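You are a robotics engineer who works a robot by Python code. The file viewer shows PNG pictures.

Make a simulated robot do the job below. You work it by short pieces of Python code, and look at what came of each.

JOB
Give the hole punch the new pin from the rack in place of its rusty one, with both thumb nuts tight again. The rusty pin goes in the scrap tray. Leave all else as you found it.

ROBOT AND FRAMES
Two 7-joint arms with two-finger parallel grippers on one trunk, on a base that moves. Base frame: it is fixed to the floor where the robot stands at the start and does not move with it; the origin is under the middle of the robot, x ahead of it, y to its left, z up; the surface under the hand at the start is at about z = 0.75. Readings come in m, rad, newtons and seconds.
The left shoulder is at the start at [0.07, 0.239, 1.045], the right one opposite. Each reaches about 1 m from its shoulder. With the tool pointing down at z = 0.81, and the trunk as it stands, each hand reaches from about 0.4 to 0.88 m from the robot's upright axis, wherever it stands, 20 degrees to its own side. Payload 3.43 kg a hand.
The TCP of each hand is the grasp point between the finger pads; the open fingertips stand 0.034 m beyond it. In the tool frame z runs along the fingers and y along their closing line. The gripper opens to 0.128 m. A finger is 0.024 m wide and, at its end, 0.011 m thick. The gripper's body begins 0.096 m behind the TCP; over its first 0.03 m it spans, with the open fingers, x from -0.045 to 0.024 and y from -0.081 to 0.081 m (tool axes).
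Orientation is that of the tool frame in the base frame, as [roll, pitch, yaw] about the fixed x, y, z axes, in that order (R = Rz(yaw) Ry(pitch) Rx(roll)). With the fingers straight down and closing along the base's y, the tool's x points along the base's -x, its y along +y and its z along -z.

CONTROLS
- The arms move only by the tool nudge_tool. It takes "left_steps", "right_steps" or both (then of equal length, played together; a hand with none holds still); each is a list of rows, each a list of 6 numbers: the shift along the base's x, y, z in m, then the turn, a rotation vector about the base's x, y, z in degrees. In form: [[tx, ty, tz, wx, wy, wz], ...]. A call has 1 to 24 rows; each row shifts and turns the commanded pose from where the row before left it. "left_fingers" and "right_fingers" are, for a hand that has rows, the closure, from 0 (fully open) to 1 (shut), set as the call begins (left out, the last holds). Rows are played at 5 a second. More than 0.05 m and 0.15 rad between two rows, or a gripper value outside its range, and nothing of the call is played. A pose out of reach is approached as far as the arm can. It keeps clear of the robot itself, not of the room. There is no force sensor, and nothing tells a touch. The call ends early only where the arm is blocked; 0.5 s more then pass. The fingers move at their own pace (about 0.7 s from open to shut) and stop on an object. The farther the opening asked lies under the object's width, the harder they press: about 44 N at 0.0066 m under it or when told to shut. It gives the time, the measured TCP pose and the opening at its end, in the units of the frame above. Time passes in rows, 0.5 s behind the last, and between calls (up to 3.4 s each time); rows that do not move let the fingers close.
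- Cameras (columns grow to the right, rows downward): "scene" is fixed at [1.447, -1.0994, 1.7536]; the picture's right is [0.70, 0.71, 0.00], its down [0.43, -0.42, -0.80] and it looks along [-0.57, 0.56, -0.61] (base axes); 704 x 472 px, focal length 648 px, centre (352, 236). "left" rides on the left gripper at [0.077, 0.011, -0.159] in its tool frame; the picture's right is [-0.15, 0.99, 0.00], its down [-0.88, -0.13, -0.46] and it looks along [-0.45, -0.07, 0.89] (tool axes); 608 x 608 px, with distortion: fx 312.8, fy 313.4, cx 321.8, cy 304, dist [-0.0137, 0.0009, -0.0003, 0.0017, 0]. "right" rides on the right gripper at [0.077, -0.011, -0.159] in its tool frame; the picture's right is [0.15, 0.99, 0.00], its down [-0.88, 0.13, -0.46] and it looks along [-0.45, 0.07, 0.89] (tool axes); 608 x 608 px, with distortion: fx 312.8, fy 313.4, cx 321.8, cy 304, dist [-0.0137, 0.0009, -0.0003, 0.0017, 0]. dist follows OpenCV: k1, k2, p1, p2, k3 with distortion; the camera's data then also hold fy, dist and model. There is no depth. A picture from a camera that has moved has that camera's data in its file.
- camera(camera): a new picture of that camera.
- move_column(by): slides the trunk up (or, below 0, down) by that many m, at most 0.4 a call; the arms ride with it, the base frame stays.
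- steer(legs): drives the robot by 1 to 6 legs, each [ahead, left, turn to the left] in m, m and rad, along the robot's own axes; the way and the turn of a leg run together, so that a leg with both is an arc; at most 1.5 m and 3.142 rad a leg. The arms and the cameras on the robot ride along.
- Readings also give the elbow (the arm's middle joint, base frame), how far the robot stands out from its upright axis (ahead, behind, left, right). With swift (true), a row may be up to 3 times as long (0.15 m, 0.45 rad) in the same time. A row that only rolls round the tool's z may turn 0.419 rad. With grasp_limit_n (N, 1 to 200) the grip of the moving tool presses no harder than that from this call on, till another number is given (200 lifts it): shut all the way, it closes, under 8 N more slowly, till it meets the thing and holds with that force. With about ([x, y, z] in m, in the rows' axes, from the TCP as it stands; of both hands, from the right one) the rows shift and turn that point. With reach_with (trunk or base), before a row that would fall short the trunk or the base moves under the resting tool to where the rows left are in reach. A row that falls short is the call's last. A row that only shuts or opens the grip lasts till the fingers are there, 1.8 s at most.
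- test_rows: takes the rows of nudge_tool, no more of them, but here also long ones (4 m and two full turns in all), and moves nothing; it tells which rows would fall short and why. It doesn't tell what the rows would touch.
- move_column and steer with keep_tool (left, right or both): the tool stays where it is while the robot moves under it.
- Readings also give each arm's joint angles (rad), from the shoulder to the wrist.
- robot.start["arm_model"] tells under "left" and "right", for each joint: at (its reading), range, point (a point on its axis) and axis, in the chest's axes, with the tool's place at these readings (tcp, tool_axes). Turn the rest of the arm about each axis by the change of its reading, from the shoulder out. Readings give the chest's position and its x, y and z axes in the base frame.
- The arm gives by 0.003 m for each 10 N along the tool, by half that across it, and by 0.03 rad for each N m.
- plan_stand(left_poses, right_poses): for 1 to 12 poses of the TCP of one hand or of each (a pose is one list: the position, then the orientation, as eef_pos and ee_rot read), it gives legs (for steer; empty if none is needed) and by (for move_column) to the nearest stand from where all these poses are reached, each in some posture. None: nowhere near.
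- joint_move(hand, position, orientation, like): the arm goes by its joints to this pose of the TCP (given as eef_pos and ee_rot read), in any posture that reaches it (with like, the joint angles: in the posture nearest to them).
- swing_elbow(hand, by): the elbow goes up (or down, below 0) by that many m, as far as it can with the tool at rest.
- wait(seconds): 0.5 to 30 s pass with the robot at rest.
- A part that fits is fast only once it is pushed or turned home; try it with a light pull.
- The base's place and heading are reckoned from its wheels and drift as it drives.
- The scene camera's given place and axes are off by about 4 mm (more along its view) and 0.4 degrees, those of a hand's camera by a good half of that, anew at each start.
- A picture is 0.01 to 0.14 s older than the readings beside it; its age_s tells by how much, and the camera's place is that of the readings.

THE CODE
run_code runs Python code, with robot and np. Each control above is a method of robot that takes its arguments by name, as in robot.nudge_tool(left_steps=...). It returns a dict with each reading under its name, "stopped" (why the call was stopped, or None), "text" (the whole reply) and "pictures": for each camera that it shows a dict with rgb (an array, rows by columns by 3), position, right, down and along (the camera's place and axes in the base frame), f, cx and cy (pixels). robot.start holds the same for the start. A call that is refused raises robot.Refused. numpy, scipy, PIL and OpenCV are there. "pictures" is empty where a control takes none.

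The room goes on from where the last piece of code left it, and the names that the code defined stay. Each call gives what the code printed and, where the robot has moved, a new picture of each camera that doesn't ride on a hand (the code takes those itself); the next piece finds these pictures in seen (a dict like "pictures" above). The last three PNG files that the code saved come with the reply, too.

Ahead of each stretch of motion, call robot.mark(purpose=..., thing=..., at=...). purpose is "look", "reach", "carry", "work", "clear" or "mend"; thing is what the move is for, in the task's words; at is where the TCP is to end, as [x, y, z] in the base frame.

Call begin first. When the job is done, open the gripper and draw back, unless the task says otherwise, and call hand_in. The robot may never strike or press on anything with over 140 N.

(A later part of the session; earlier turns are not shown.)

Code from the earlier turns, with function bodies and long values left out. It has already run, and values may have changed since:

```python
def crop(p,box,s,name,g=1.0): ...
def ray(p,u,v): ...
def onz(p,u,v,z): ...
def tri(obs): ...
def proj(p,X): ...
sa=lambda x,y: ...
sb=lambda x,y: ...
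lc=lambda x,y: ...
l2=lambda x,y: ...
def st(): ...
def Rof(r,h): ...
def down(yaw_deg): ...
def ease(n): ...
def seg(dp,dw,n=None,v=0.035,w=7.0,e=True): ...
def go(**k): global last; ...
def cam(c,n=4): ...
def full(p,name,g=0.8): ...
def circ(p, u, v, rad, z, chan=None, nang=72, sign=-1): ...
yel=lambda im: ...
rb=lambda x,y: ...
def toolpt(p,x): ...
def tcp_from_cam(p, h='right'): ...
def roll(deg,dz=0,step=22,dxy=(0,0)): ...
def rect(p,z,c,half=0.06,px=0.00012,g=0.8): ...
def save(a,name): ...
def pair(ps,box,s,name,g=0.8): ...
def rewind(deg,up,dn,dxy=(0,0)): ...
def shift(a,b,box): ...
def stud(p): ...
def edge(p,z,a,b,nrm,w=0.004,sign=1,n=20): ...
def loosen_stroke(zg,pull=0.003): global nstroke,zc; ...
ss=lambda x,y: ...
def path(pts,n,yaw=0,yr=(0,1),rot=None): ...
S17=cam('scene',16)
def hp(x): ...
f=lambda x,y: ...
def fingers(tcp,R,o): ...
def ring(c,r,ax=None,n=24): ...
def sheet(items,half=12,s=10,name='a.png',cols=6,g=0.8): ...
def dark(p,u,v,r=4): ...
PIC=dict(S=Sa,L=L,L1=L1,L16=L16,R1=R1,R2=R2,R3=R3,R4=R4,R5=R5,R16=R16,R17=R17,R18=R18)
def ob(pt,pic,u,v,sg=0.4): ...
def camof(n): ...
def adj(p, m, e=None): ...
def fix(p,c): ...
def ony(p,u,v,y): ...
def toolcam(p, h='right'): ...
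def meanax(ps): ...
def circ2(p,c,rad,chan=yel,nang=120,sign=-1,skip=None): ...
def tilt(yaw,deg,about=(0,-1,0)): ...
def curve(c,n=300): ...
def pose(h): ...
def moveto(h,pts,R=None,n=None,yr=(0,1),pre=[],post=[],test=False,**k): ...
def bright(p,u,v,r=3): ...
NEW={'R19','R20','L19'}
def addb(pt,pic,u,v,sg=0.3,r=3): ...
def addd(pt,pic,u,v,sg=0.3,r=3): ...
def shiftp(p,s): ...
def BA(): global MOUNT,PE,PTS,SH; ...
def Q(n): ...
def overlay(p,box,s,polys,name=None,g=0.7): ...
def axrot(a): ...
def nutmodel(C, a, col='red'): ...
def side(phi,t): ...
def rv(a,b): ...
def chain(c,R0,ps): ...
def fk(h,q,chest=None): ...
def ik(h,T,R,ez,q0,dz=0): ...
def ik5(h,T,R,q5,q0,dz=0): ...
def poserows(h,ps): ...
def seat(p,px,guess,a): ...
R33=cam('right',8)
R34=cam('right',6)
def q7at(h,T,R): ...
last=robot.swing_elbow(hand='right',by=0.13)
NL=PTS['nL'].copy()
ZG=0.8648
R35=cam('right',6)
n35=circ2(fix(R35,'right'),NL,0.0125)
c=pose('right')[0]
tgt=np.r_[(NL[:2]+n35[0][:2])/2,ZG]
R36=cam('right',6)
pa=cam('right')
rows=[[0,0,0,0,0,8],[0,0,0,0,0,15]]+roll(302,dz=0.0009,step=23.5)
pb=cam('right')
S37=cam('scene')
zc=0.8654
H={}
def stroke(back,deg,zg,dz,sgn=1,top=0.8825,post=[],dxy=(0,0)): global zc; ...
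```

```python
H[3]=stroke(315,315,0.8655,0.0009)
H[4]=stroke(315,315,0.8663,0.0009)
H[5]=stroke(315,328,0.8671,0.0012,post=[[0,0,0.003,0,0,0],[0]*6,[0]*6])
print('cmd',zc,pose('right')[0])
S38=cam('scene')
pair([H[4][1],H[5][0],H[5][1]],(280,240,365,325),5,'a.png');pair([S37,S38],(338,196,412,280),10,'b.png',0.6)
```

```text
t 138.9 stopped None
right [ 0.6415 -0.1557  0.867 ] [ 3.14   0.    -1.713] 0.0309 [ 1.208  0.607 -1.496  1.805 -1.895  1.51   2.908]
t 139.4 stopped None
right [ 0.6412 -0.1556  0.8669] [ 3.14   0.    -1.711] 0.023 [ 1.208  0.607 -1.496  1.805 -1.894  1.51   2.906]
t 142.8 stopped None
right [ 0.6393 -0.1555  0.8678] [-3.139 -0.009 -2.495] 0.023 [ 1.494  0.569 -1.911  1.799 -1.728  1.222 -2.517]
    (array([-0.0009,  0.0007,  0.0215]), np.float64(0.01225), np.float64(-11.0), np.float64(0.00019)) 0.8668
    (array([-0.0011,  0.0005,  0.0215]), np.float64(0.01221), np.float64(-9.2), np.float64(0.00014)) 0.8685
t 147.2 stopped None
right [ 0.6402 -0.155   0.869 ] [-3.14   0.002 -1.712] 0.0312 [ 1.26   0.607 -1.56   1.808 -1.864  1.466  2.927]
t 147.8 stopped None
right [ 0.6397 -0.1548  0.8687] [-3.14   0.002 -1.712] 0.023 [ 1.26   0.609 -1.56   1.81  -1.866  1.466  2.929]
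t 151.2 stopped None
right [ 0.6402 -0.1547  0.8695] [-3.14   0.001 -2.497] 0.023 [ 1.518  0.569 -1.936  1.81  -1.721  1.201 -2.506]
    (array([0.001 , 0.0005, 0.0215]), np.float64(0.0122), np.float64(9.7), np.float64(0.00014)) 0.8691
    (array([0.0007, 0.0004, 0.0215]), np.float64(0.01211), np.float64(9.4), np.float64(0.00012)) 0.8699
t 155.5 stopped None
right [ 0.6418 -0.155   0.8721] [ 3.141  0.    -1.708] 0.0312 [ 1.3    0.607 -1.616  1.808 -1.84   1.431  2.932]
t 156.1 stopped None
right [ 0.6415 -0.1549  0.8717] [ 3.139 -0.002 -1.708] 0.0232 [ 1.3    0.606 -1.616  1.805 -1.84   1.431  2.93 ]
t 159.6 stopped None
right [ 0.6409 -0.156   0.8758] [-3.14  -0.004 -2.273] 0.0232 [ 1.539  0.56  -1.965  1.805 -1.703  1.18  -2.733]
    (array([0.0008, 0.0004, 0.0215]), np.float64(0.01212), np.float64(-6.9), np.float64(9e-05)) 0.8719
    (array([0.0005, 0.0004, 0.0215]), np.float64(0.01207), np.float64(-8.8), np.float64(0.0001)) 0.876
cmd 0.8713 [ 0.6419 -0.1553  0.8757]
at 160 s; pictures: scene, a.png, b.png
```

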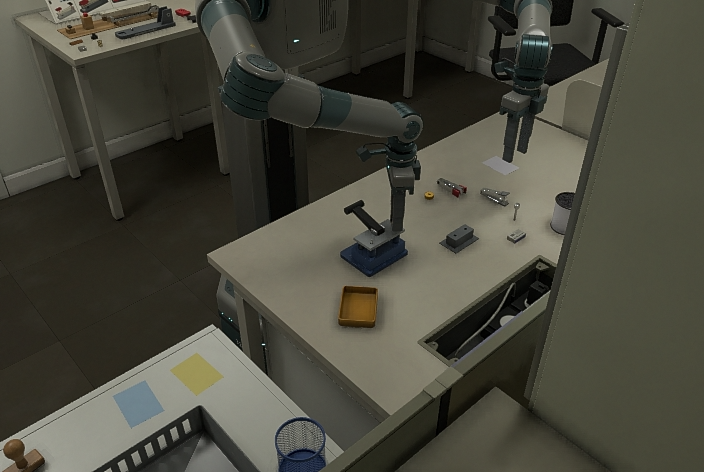

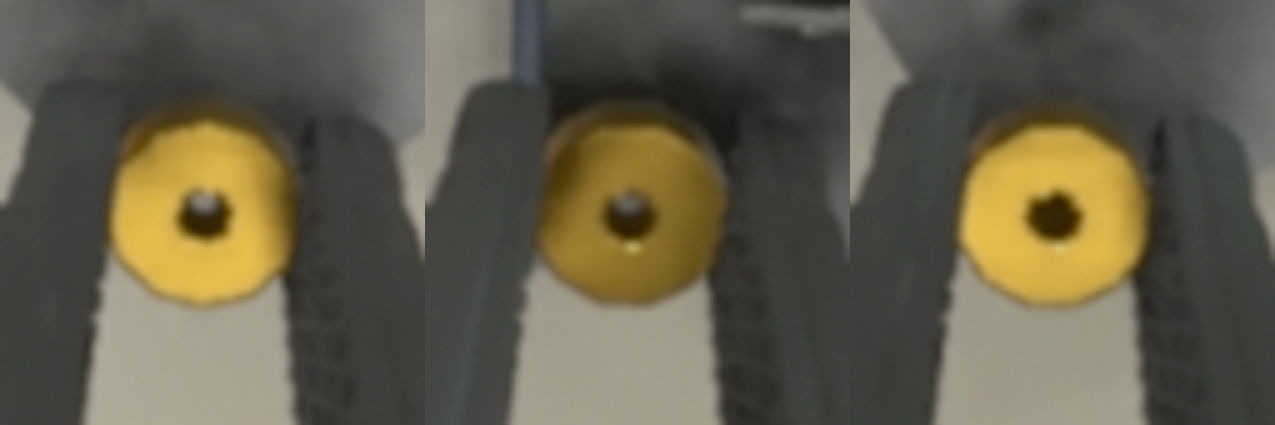

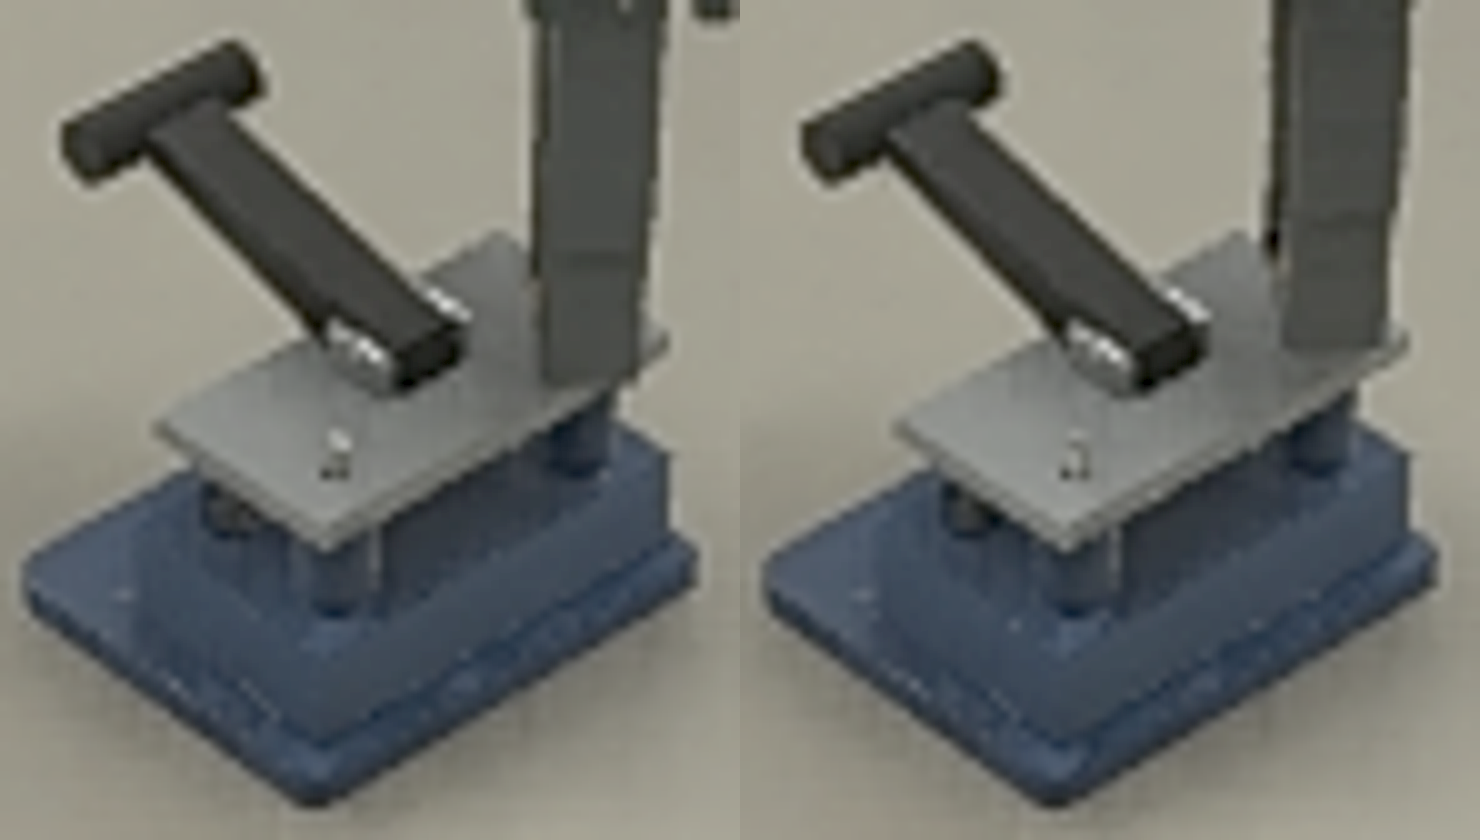

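```python
PK_L=np.array([0.615,-0.062])
robot.mark(purpose='carry',thing='left thumb nut',at=[0.615,-0.062,0.792])
go(right_steps=seg([0,0,0.018],[0,0,0],6))
R39=cam('right');print(circ2(toolcam(R39),[0,0,0.0255],0.0125))
pair([H[5][1],R39],(260,220,385,345),5,'a.png')
```

```text
t 161.2 stopped None
right [ 0.6412 -0.156   0.8934] [-3.139 -0.004 -2.275] 0.0232 [ 1.566  0.571 -1.953  1.826 -1.682  1.203 -2.731]
(array([-0.0013,  0.0007,  0.0255]), np.float64(0.01233), np.float64(-8.1), np.float64(7e-05))
at 161 s; pictures: scene, a.png
```

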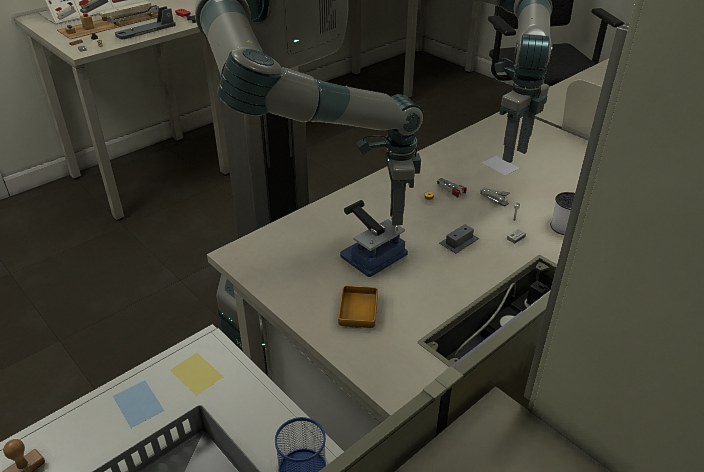

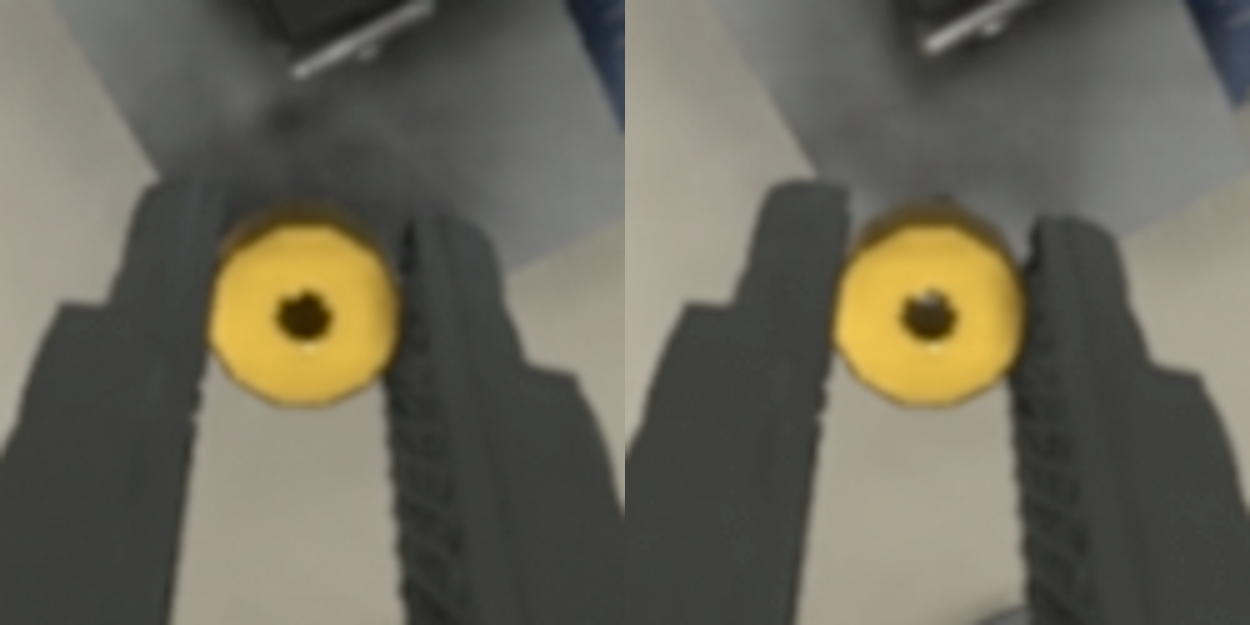

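```python
moveto('right',[[0.633,-0.115,0.893],[0.618,-0.07,0.85],[0.615,-0.062,0.796]],down(120),n=15,post=[[0,0,-0.003,0,0,0],[0,0,-0.002,0,0,0],[0]*6,[0]*6])
R40=cam('right');print(pose('right')[0],circ2(toolcam(R40),[0,0,0.0255],0.0125));full(R40,'a.png')
```

```text
t 165.1 stopped None
right [ 0.616  -0.0611  0.7903] [-3.137  0.001  2.105] 0.0232 [ 1.319  0.37  -1.871  1.7   -1.873  1.227 -0.684]
[ 0.6163 -0.0603  0.7906] (array([-0.0004,  0.    ,  0.0255]), np.float64(0.01303), np.float64(-2.5), np.float64(0.00014))
at 165 s; pictures: scene, a.png
```

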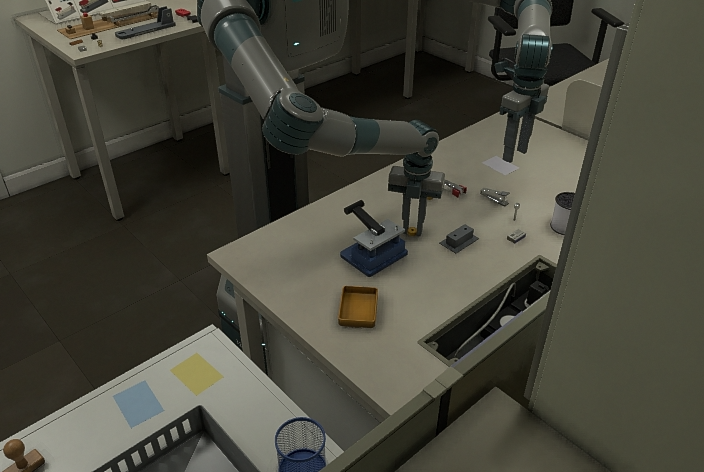

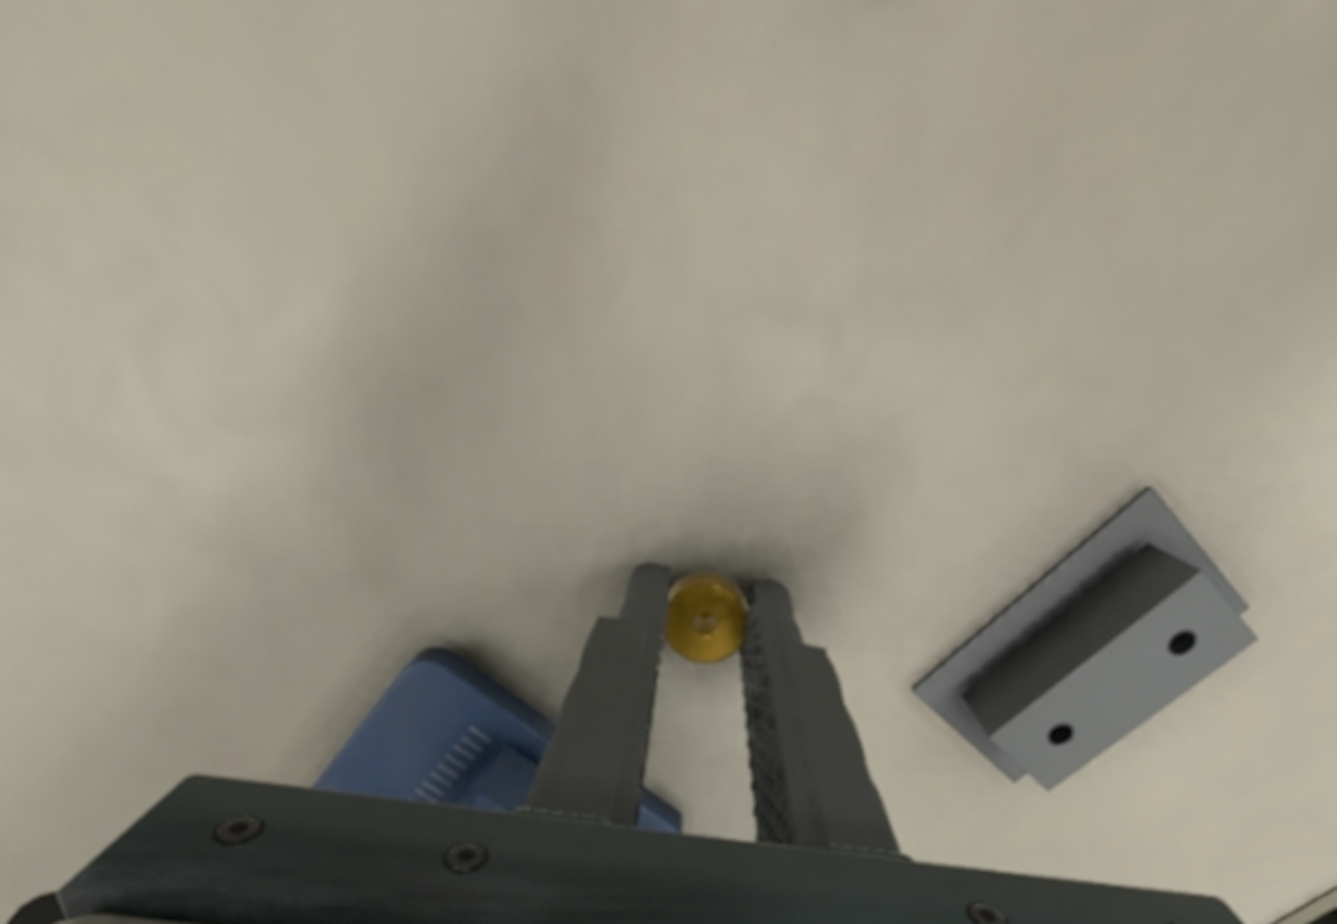

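```python
robot.mark(purpose='reach',thing='plate with the lever',at=[0.616,-0.193,0.895])
go(right_steps=[[0]*6,[0]*6],right_fingers=0.66)
R41=cam('right');PK_L=onz(fix(R41,'right'),320.6,283.5,0.766);crop(R41,(270,235,370,335),6,'b.png')
moveto('right',[[0.616,-0.066,0.87],[0.616,-0.12,0.91],[0.616,-0.193,0.897]],down(-2.6),n=17,pre=[[0,0,0.012,0,0,0]],yr=(0.1,1),post=[[0]*6])
R42=cam('right',10);crop(R42,(200,150,440,380),5,'a.png',0.8);print(pose('right')[0],last['right_elbow'])
```

```text
t 165.9 stopped None
right [ 0.6143 -0.0599  0.7906] [-3.135  0.001  2.105] 0.0441 [ 1.319  0.37  -1.871  1.702 -1.873  1.229 -0.684]
t 170.1 stopped None
right [ 0.6154 -0.1942  0.8965] [ 3.137  0.003 -0.052] 0.0441 [ 1.374  0.721 -1.667  1.939 -1.792  1.419  1.293]
[ 0.6147 -0.1946  0.8964] [0.4731, -0.4963, 1.1952]
at 170 s; pictures: scene, b.png, a.png
```

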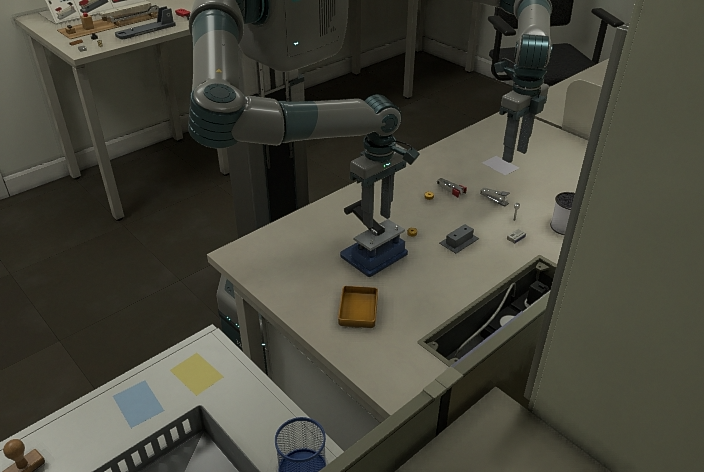

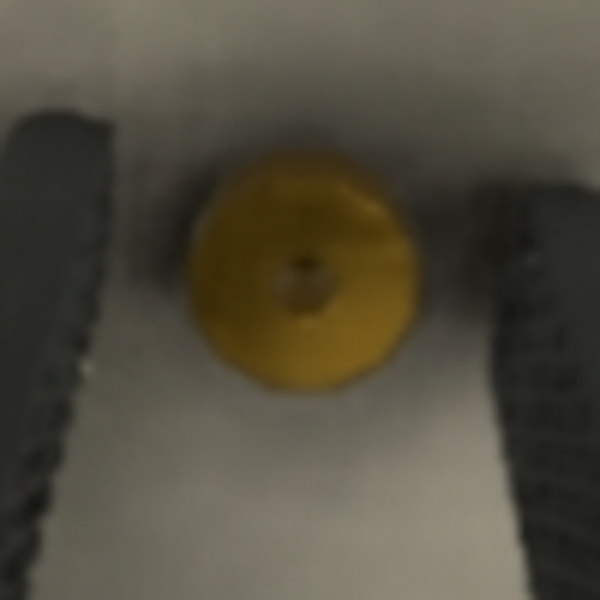

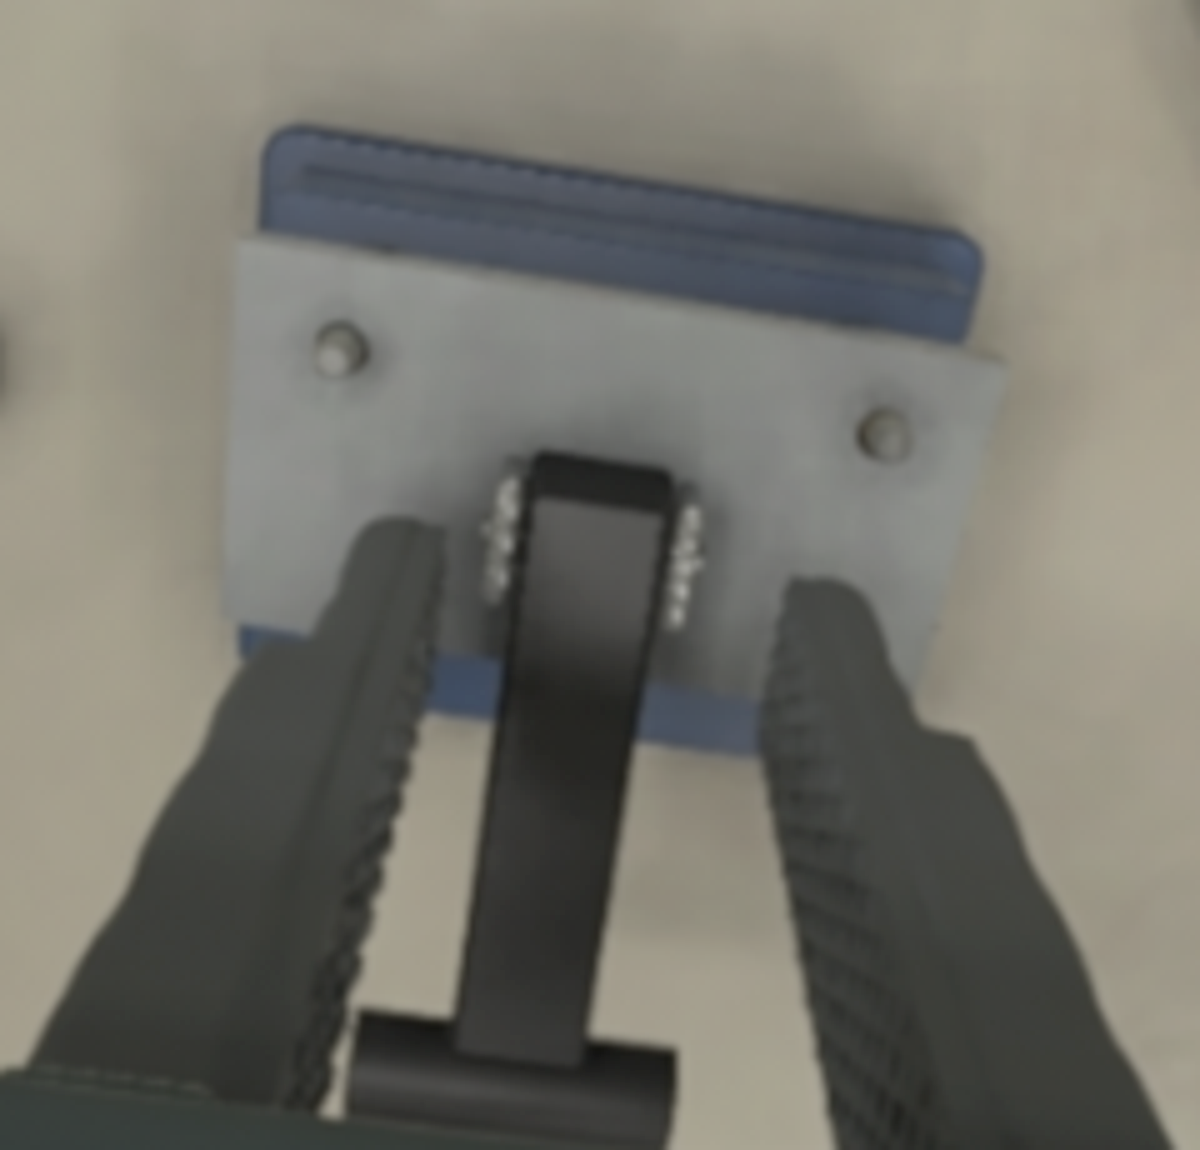

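```python
Q42=fix(R42,'right');g=lambda x,y,z:onz(Q42,200+x/5,150+y/5,z)
ch=np.array([g(513,480,0.842),g(492,598,0.842),g(692,508,0.842),g(674,628,0.842)]);print(ch,ch.mean(0))
a,b=g(238,238,0.827),g(1008,357,0.827);print(a,b,np.degrees(np.arctan2(a[0]-b[0],a[1]-b[1])))
print('studs',g(337,357,0.838),g(884,441,0.838))
print('lever',g(600,505,0.846),g(520,1060,0.868))
print(PK_L)
```

```text
[[ 0.6275 -0.1805  0.842 ]
 [ 0.6094 -0.1788  0.842 ]
 [ 0.6259 -0.2063  0.842 ]
 [ 0.6074 -0.2059  0.842 ]] [ 0.6175 -0.1929  0.842 ]
[ 0.6541 -0.1386  0.827 ] [ 0.6485 -0.2507  0.827 ] 2.8706075479501956
studs [ 0.6414 -0.1547  0.838 ] [ 0.6372 -0.2327  0.838 ]
lever [ 0.6263 -0.1931  0.846 ] [ 0.5459 -0.1889  0.868 ]
[ 0.6168 -0.0599  0.766 ]
at 170 s; pictures: none, as the robot has not moved
```

```python
moveto('right',[0.615,-0.1928,0.8642],down(-2.9),n=4,post=[[0]*6,[0]*6])
R43=cam('right',8);print(pose('right')[0])
go(right_steps=[[0]*6],right_fingers=1.0,grasp_limit_n=42)
R44=cam('right',8);print(pose('right')[0])
pair([R43,R44],(230,190,420,330),4,'a.png',0.8)
```

```text
t 171.3 stopped None
right [ 0.6146 -0.1934  0.863 ] [-3.138  0.003 -0.049] 0.0441 [ 1.323  0.709 -1.682  1.906 -1.847  1.377  1.283]
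[ 0.6153 -0.1934  0.8638]
t 171.9 stopped None
right [ 0.6146 -0.1931  0.863 ] [-3.138  0.001 -0.05 ] 0.0292 [ 1.321  0.709 -1.681  1.906 -1.847  1.377  1.285]
[ 0.6154 -0.193   0.8638]
at 172 s; pictures: scene, a.png
```

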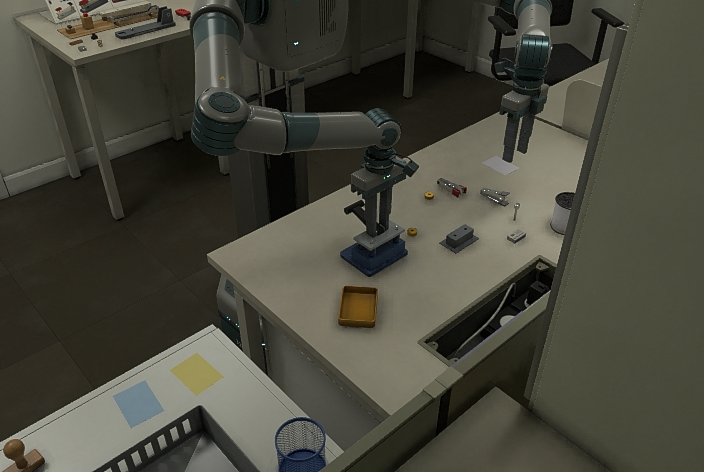

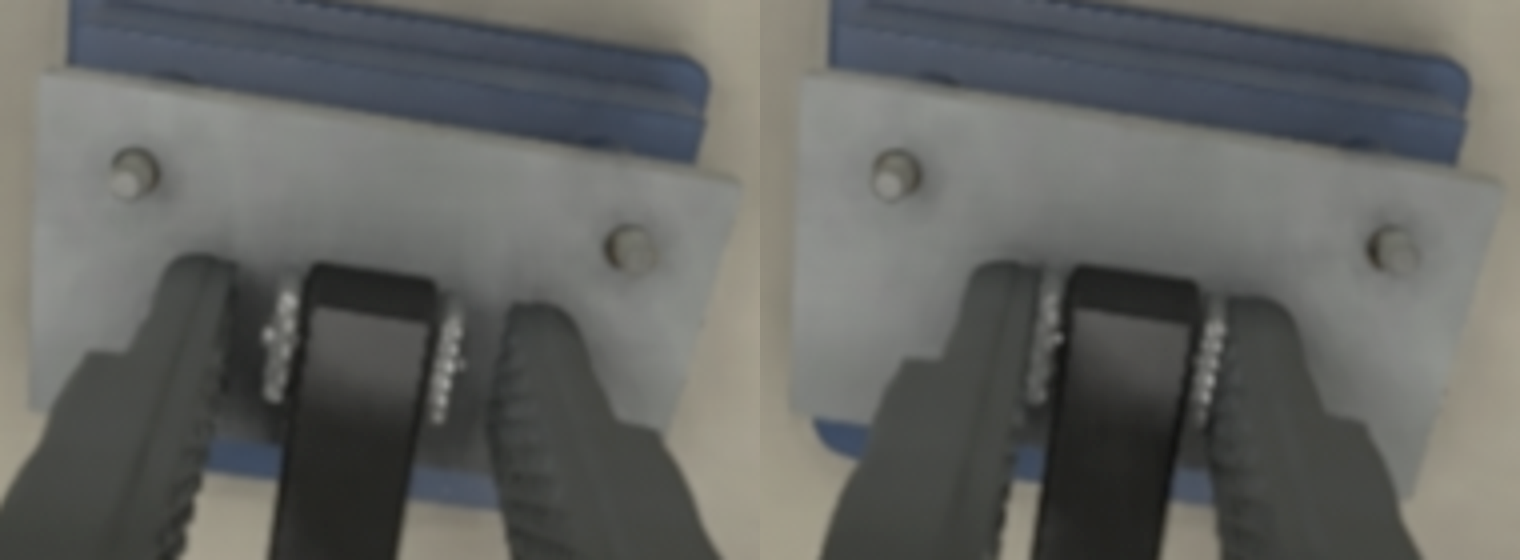

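```python
PL0=pose('right')
robot.mark(purpose='carry',thing='plate with the lever',at=[0.615,-0.193,0.884])
go(right_steps=seg([0,0,0.020],[0,0,0],6)+[[0]*6])
R45=cam('right',8);S45=cam('scene',8);print(pose('right')[0])
pair([R44,R45],(230,170,420,380),4,'a.png',0.8);crop(S45,(338,186,412,280),11,'b.png',0.6)
```

```text
t 173.6 stopped None
right [ 0.6164 -0.1928  0.8834] [-3.138  0.001 -0.05 ] 0.0292 [ 1.347  0.714 -1.665  1.927 -1.82   1.403  1.292]
[ 0.6159 -0.1922  0.8827]
at 174 s; pictures: scene, a.png, b.png
```

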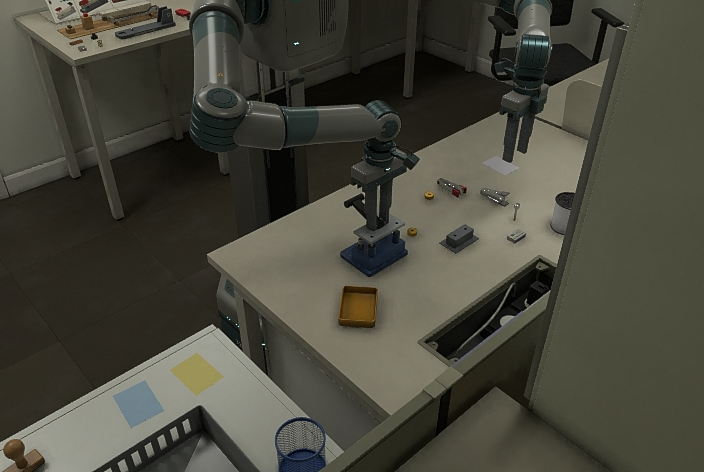

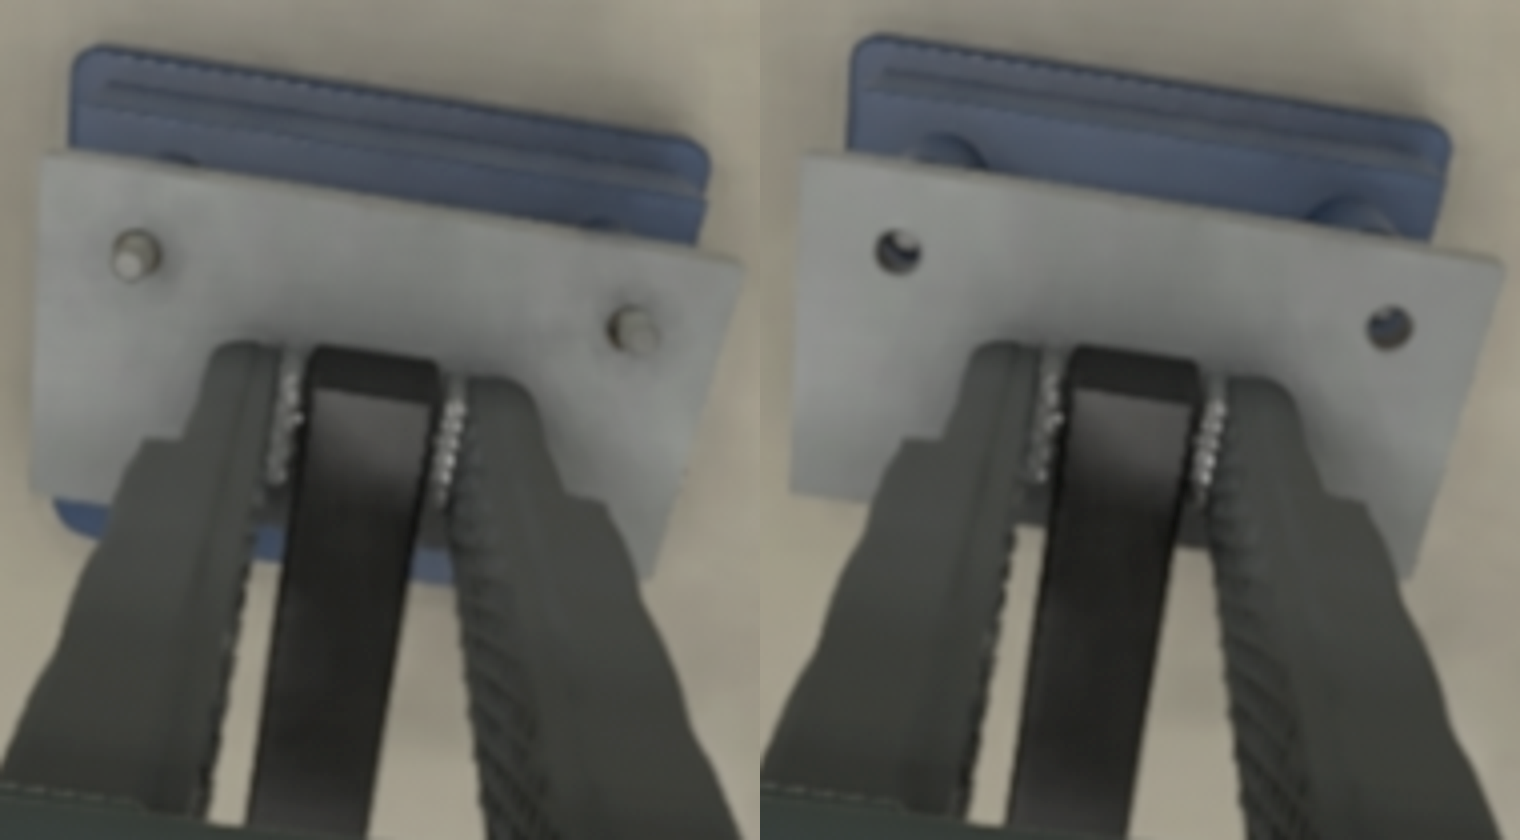

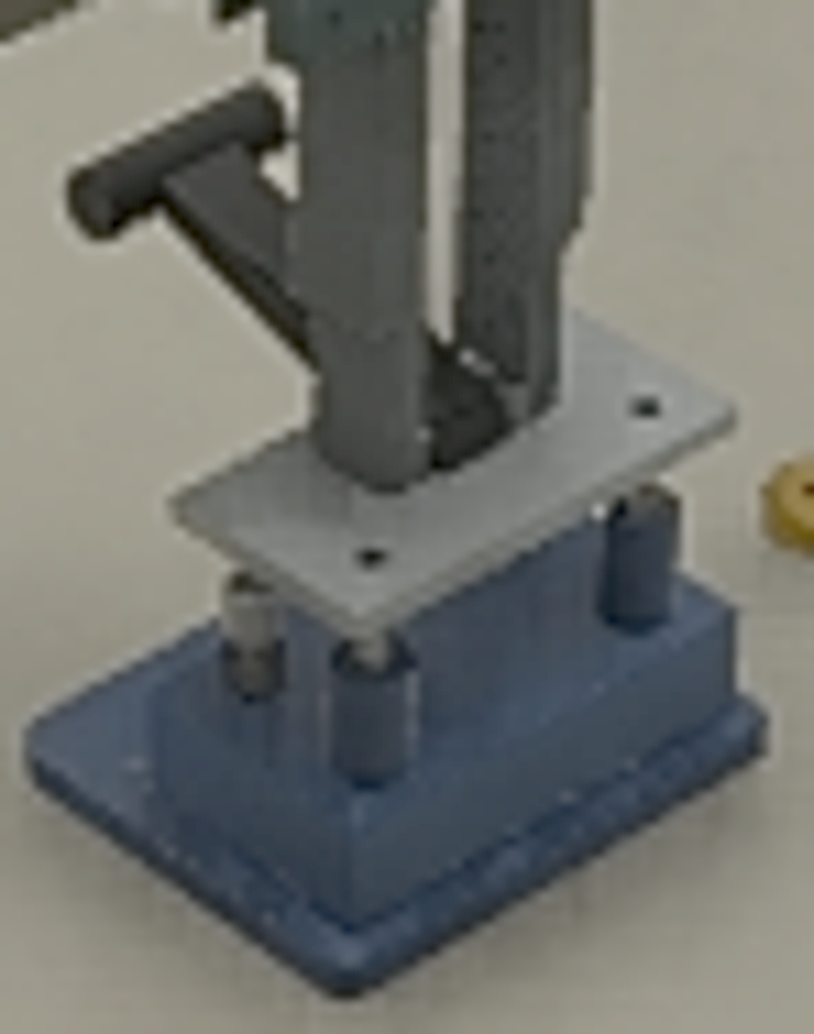

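```python
cr,Rr=pose('right');cl,Rl=pose('left');n=16
PLH=np.array([0.43,-0.375,0.84])
rs=path([cr,[0.59,-0.215,0.897],[0.50,-0.31,0.885],PLH],n)
ls=path([cl,[0.70,0.10,0.955],[0.603,-0.15,0.915]],n,rot=rv(Rl,down(177.3)))
print(robot.test_rows(left_steps=ls,right_steps=rs)['text'])
robot.mark(purpose='reach',thing='rusty pin',at=[0.603,-0.15,0.915])
go(left_steps=ls+[[0]*6],right_steps=rs+[[0]*6],left_fingers=0.72)
L46=cam('left',10);S46=cam('scene',10);R46=cam('right')
crop(L46,(150,160,420,380),5,'a.png',0.7);crop(S46,(335,205,415,280),13,'b.png',0.6);full(R46,'c.png');print(last['left_elbow'],last['right_elbow'])
```

```text
every row is in reach
t 178.2 stopped None
left [ 0.6013 -0.15    0.9168] [ 3.139 -0.004  3.096] 0.0356 [ 1.384 -0.049 -1.639  1.48   1.389 -1.496  1.494]
right [ 0.4301 -0.3757  0.843 ] [-3.138  0.001 -0.05 ] 0.0292 [ 1.21   1.304 -1.813  2.337 -2.075  1.227  1.185]
[0.5558, 0.1859, 1.1846] [0.2711, -0.644, 1.2081]
at 178 s; pictures: scene, a.png, b.png, c.png
```

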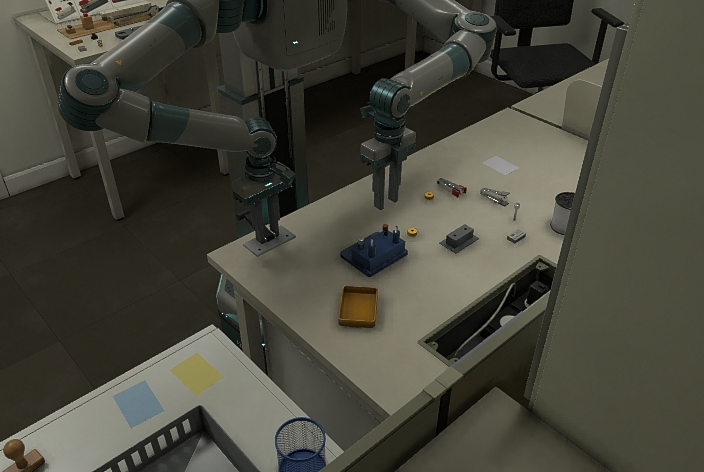

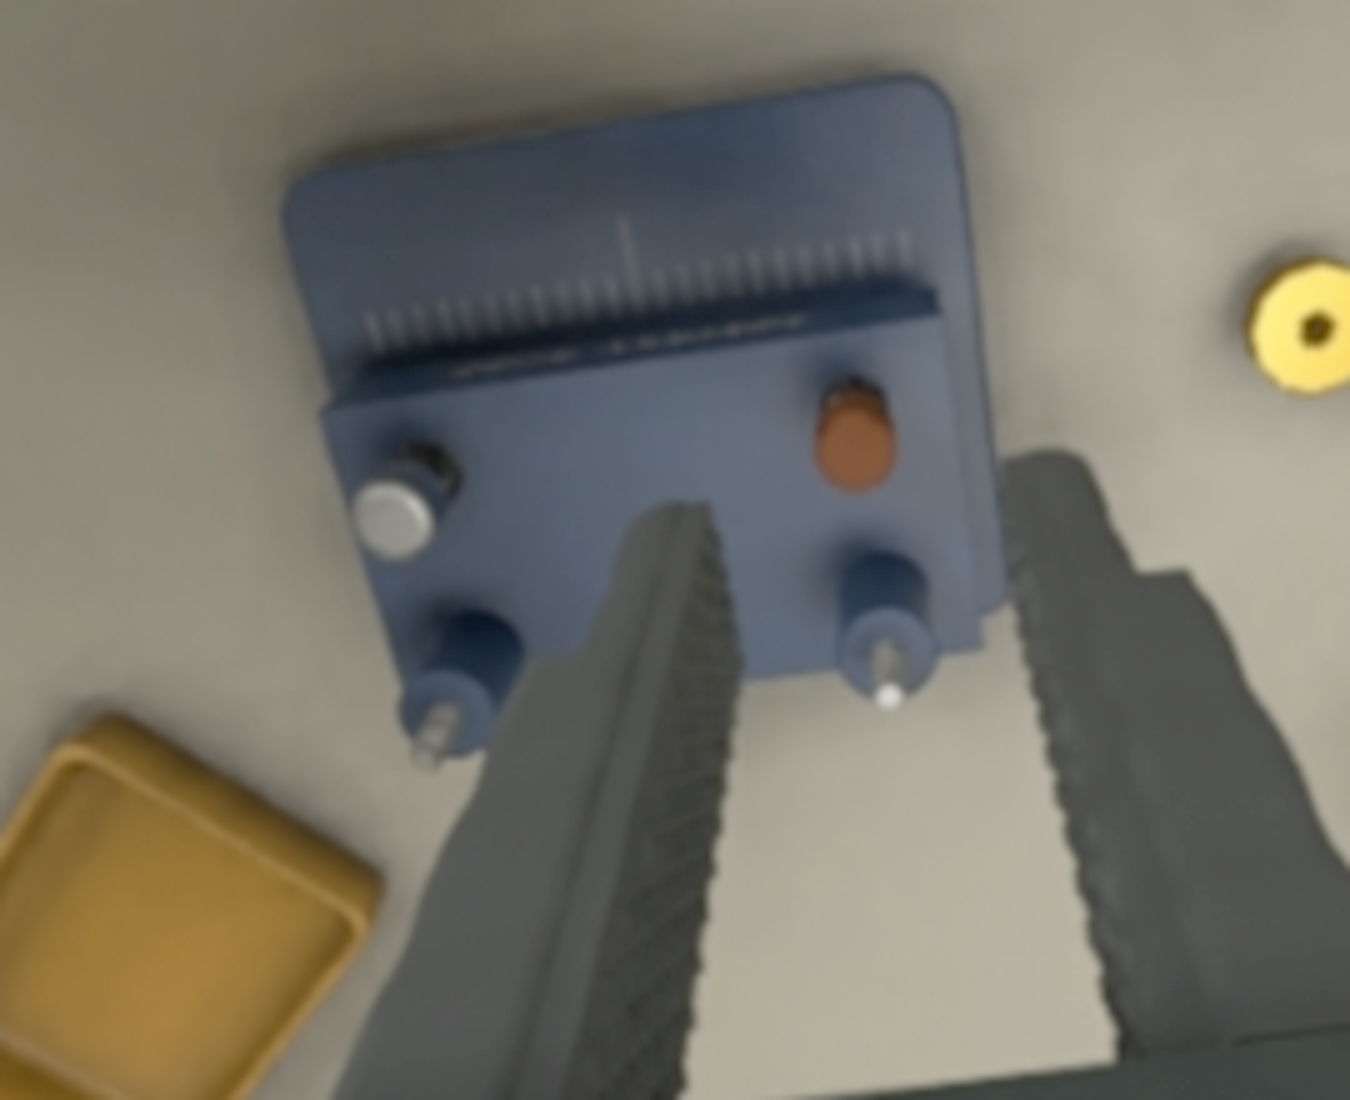

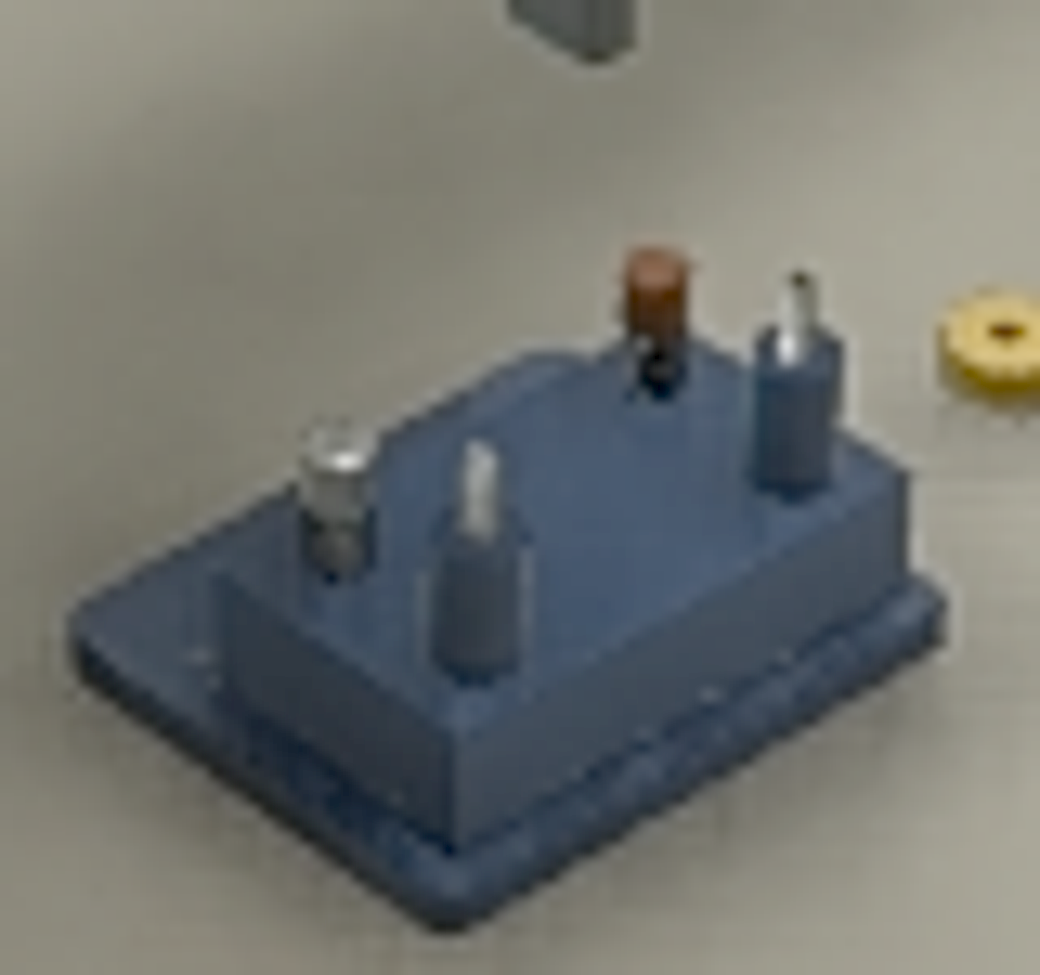

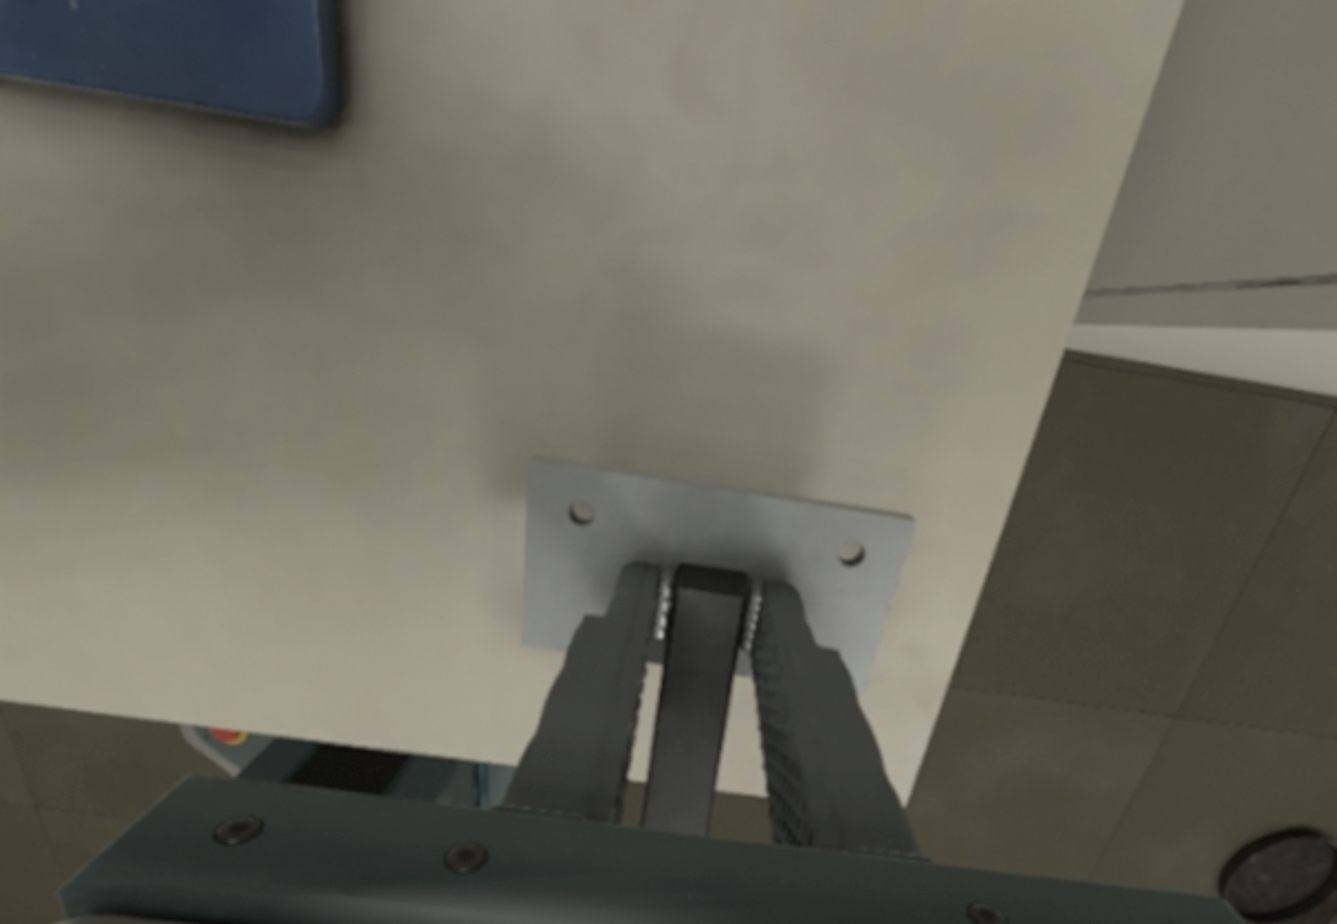

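```python
PIC.update(L46=L46,R42=R42,R44=R44,R34=R34,R40=R40,R41=R41,R33=R33);NEW|={'L46','R42','R44','R34','R40','R41','R33'}
l5=lambda x,y:(150+x/5,160+y/5); s13=lambda x,y:(335+x/13,205+y/13)
ob('rusty','L46',*l5(855,453),0.3);ob('rusty','S',*s13(657,266),0.4)
ob('good','L46',*l5(393,519),0.3);ob('good','S',*s13(340,447),0.5)
ob('stL','L46',*l5(889,696),0.3);ob('stL','S',*s13(802,277),0.5);ob('stL','R42',200+335/5,150+359/5,0.4);ob('stL','R44',230+129/4,170+263/4,0.4)
ob('stR','L46',*l5(427,757),0.4);ob('stR','S',*s13(481,447),0.5);ob('stR','R42',200+886/5,150+442/5,0.5);ob('stR','R44',230+639/4,170+334/4,0.5);ob('stR','R16',280/2,659/2,0.6)
addd('pkL','L46',*l5(1317,328),0.3,5);ob('pkL','S',*s13(1006,331),0.4);ob('pkL','R41',270+305/6,235+283/6,0.6)
addd('h1','R34',668/2.2,208/2.2,0.25,6);addd('h2','R34',572/2.2,153/2.2,0.25,6);addd('h1','R40',1060/2.2,734/2.2,0.3,8);addd('h2','R40',1182/2.2,642/2.2,0.3,8)
addd('pkR','R34',317/2.2,497/2.2,0.3,4);ob('pkR','R33',275+(980-665)/7,240+333/7,0.4)
BA()
crop(L46,(295,225,345,270),20,'a.png',0.6);full(L46,'b.png')
```

```text
cost 51.456102391188594 391 shift [-0.0009  0.0008 -0.0011]
scene [-0.0006  0.0002  0.0054 -0.0014  0.003  -0.0021] [0.0025 0.0027 0.0034 0.0018 0.0017 0.0026]
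left [-0.0005  0.0016  0.0039 -0.0016  0.0034  0.0023] [0.0009 0.0009 0.0009 0.0024 0.0023 0.0019]
right [ 0.0004  0.0004 -0.0032  0.0033 -0.0001 -0.005 ] [0.0003 0.0005 0.0007 0.0015 0.0012 0.0014]
bore [ 0.93   -0.2216  0.6487] [0.0007 0.0006 0.0022]
boxFL [ 0.9511 -0.2608  0.6744] [0.0011 0.0009 0.0024]
boxNLb [ 0.9135 -0.2605  0.634 ] [0.0012 0.0036 0.0107]
bs [ 0.9175 -0.2645  0.6753] [0.0007 0.0007 0.0022]
flFR [ 0.9724 -0.3282  0.6407] [0.0023 0.0023 0.0049]
good [ 0.6013 -0.2317  0.8206] [0.0006 0.0006 0.0015]
h1 [ 0.7157 -0.0172  0.7811] [0.0004 0.0004 0.001 ]
h2 [0.7177 0.0226 0.781 ] [0.0005 0.0004 0.001 ]
inR [ 0.8774 -0.3231  0.7501] [0.0006 0.0006 0.0012]
nL [ 0.6418 -0.1534  0.8428] [0.0004 0.0004 0.001 ]
nR [ 0.6383 -0.2335  0.8434] [0.0004 0.0004 0.001 ]
pFL [ 0.6557 -0.1383  0.8275] [0.0006 0.0005 0.0023]
pNL [ 0.596  -0.1349  0.8274] [0.0005 0.0005 0.0011]
pinH [0.7623 0.1788 0.8008] [0.0007 0.0007 0.0013]
pkL [ 0.6161 -0.0611  0.764 ] [0.0006 0.0005 0.0013]
pkR [0.5392 0.098  0.7631] [0.0006 0.0008 0.0011]
rackNR [ 0.7428 -0.0428  0.7523] [0.0007 0.0007 0.0018]
rusty [ 0.605  -0.1521  0.8222] [0.0006 0.0005 0.0014]
scN [ 0.8918 -0.307   0.7449] [0.0005 0.0005 0.0011]
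so1 [ 0.94   -0.0658  0.6757] [0.0014 0.001  0.0078]
so2 [ 0.9389 -0.0849  0.6773] [0.0012 0.0007 0.0068]
ss1 [ 0.8994 -0.1194  0.6667] [0.0007 0.0005 0.0062]
ss2 [ 0.9745 -0.1233  0.6663] [0.0008 0.0005 0.0019]
stL [ 0.6416 -0.154   0.8397] [0.0004 0.0004 0.0011]
stR [ 0.6378 -0.2329  0.8394] [0.0004 0.0005 0.001 ]
usb [ 0.9525 -0.2372  0.6383] [0.0008 0.0007 0.0025]
wL [0.8882 0.0996 0.7524] [0.0009 0.0009 0.0017]
wR [ 0.8677 -0.334   0.7501] [0.0007 0.0007 0.0014]
[]
at 178 s; pictures: a.png, b.png
```

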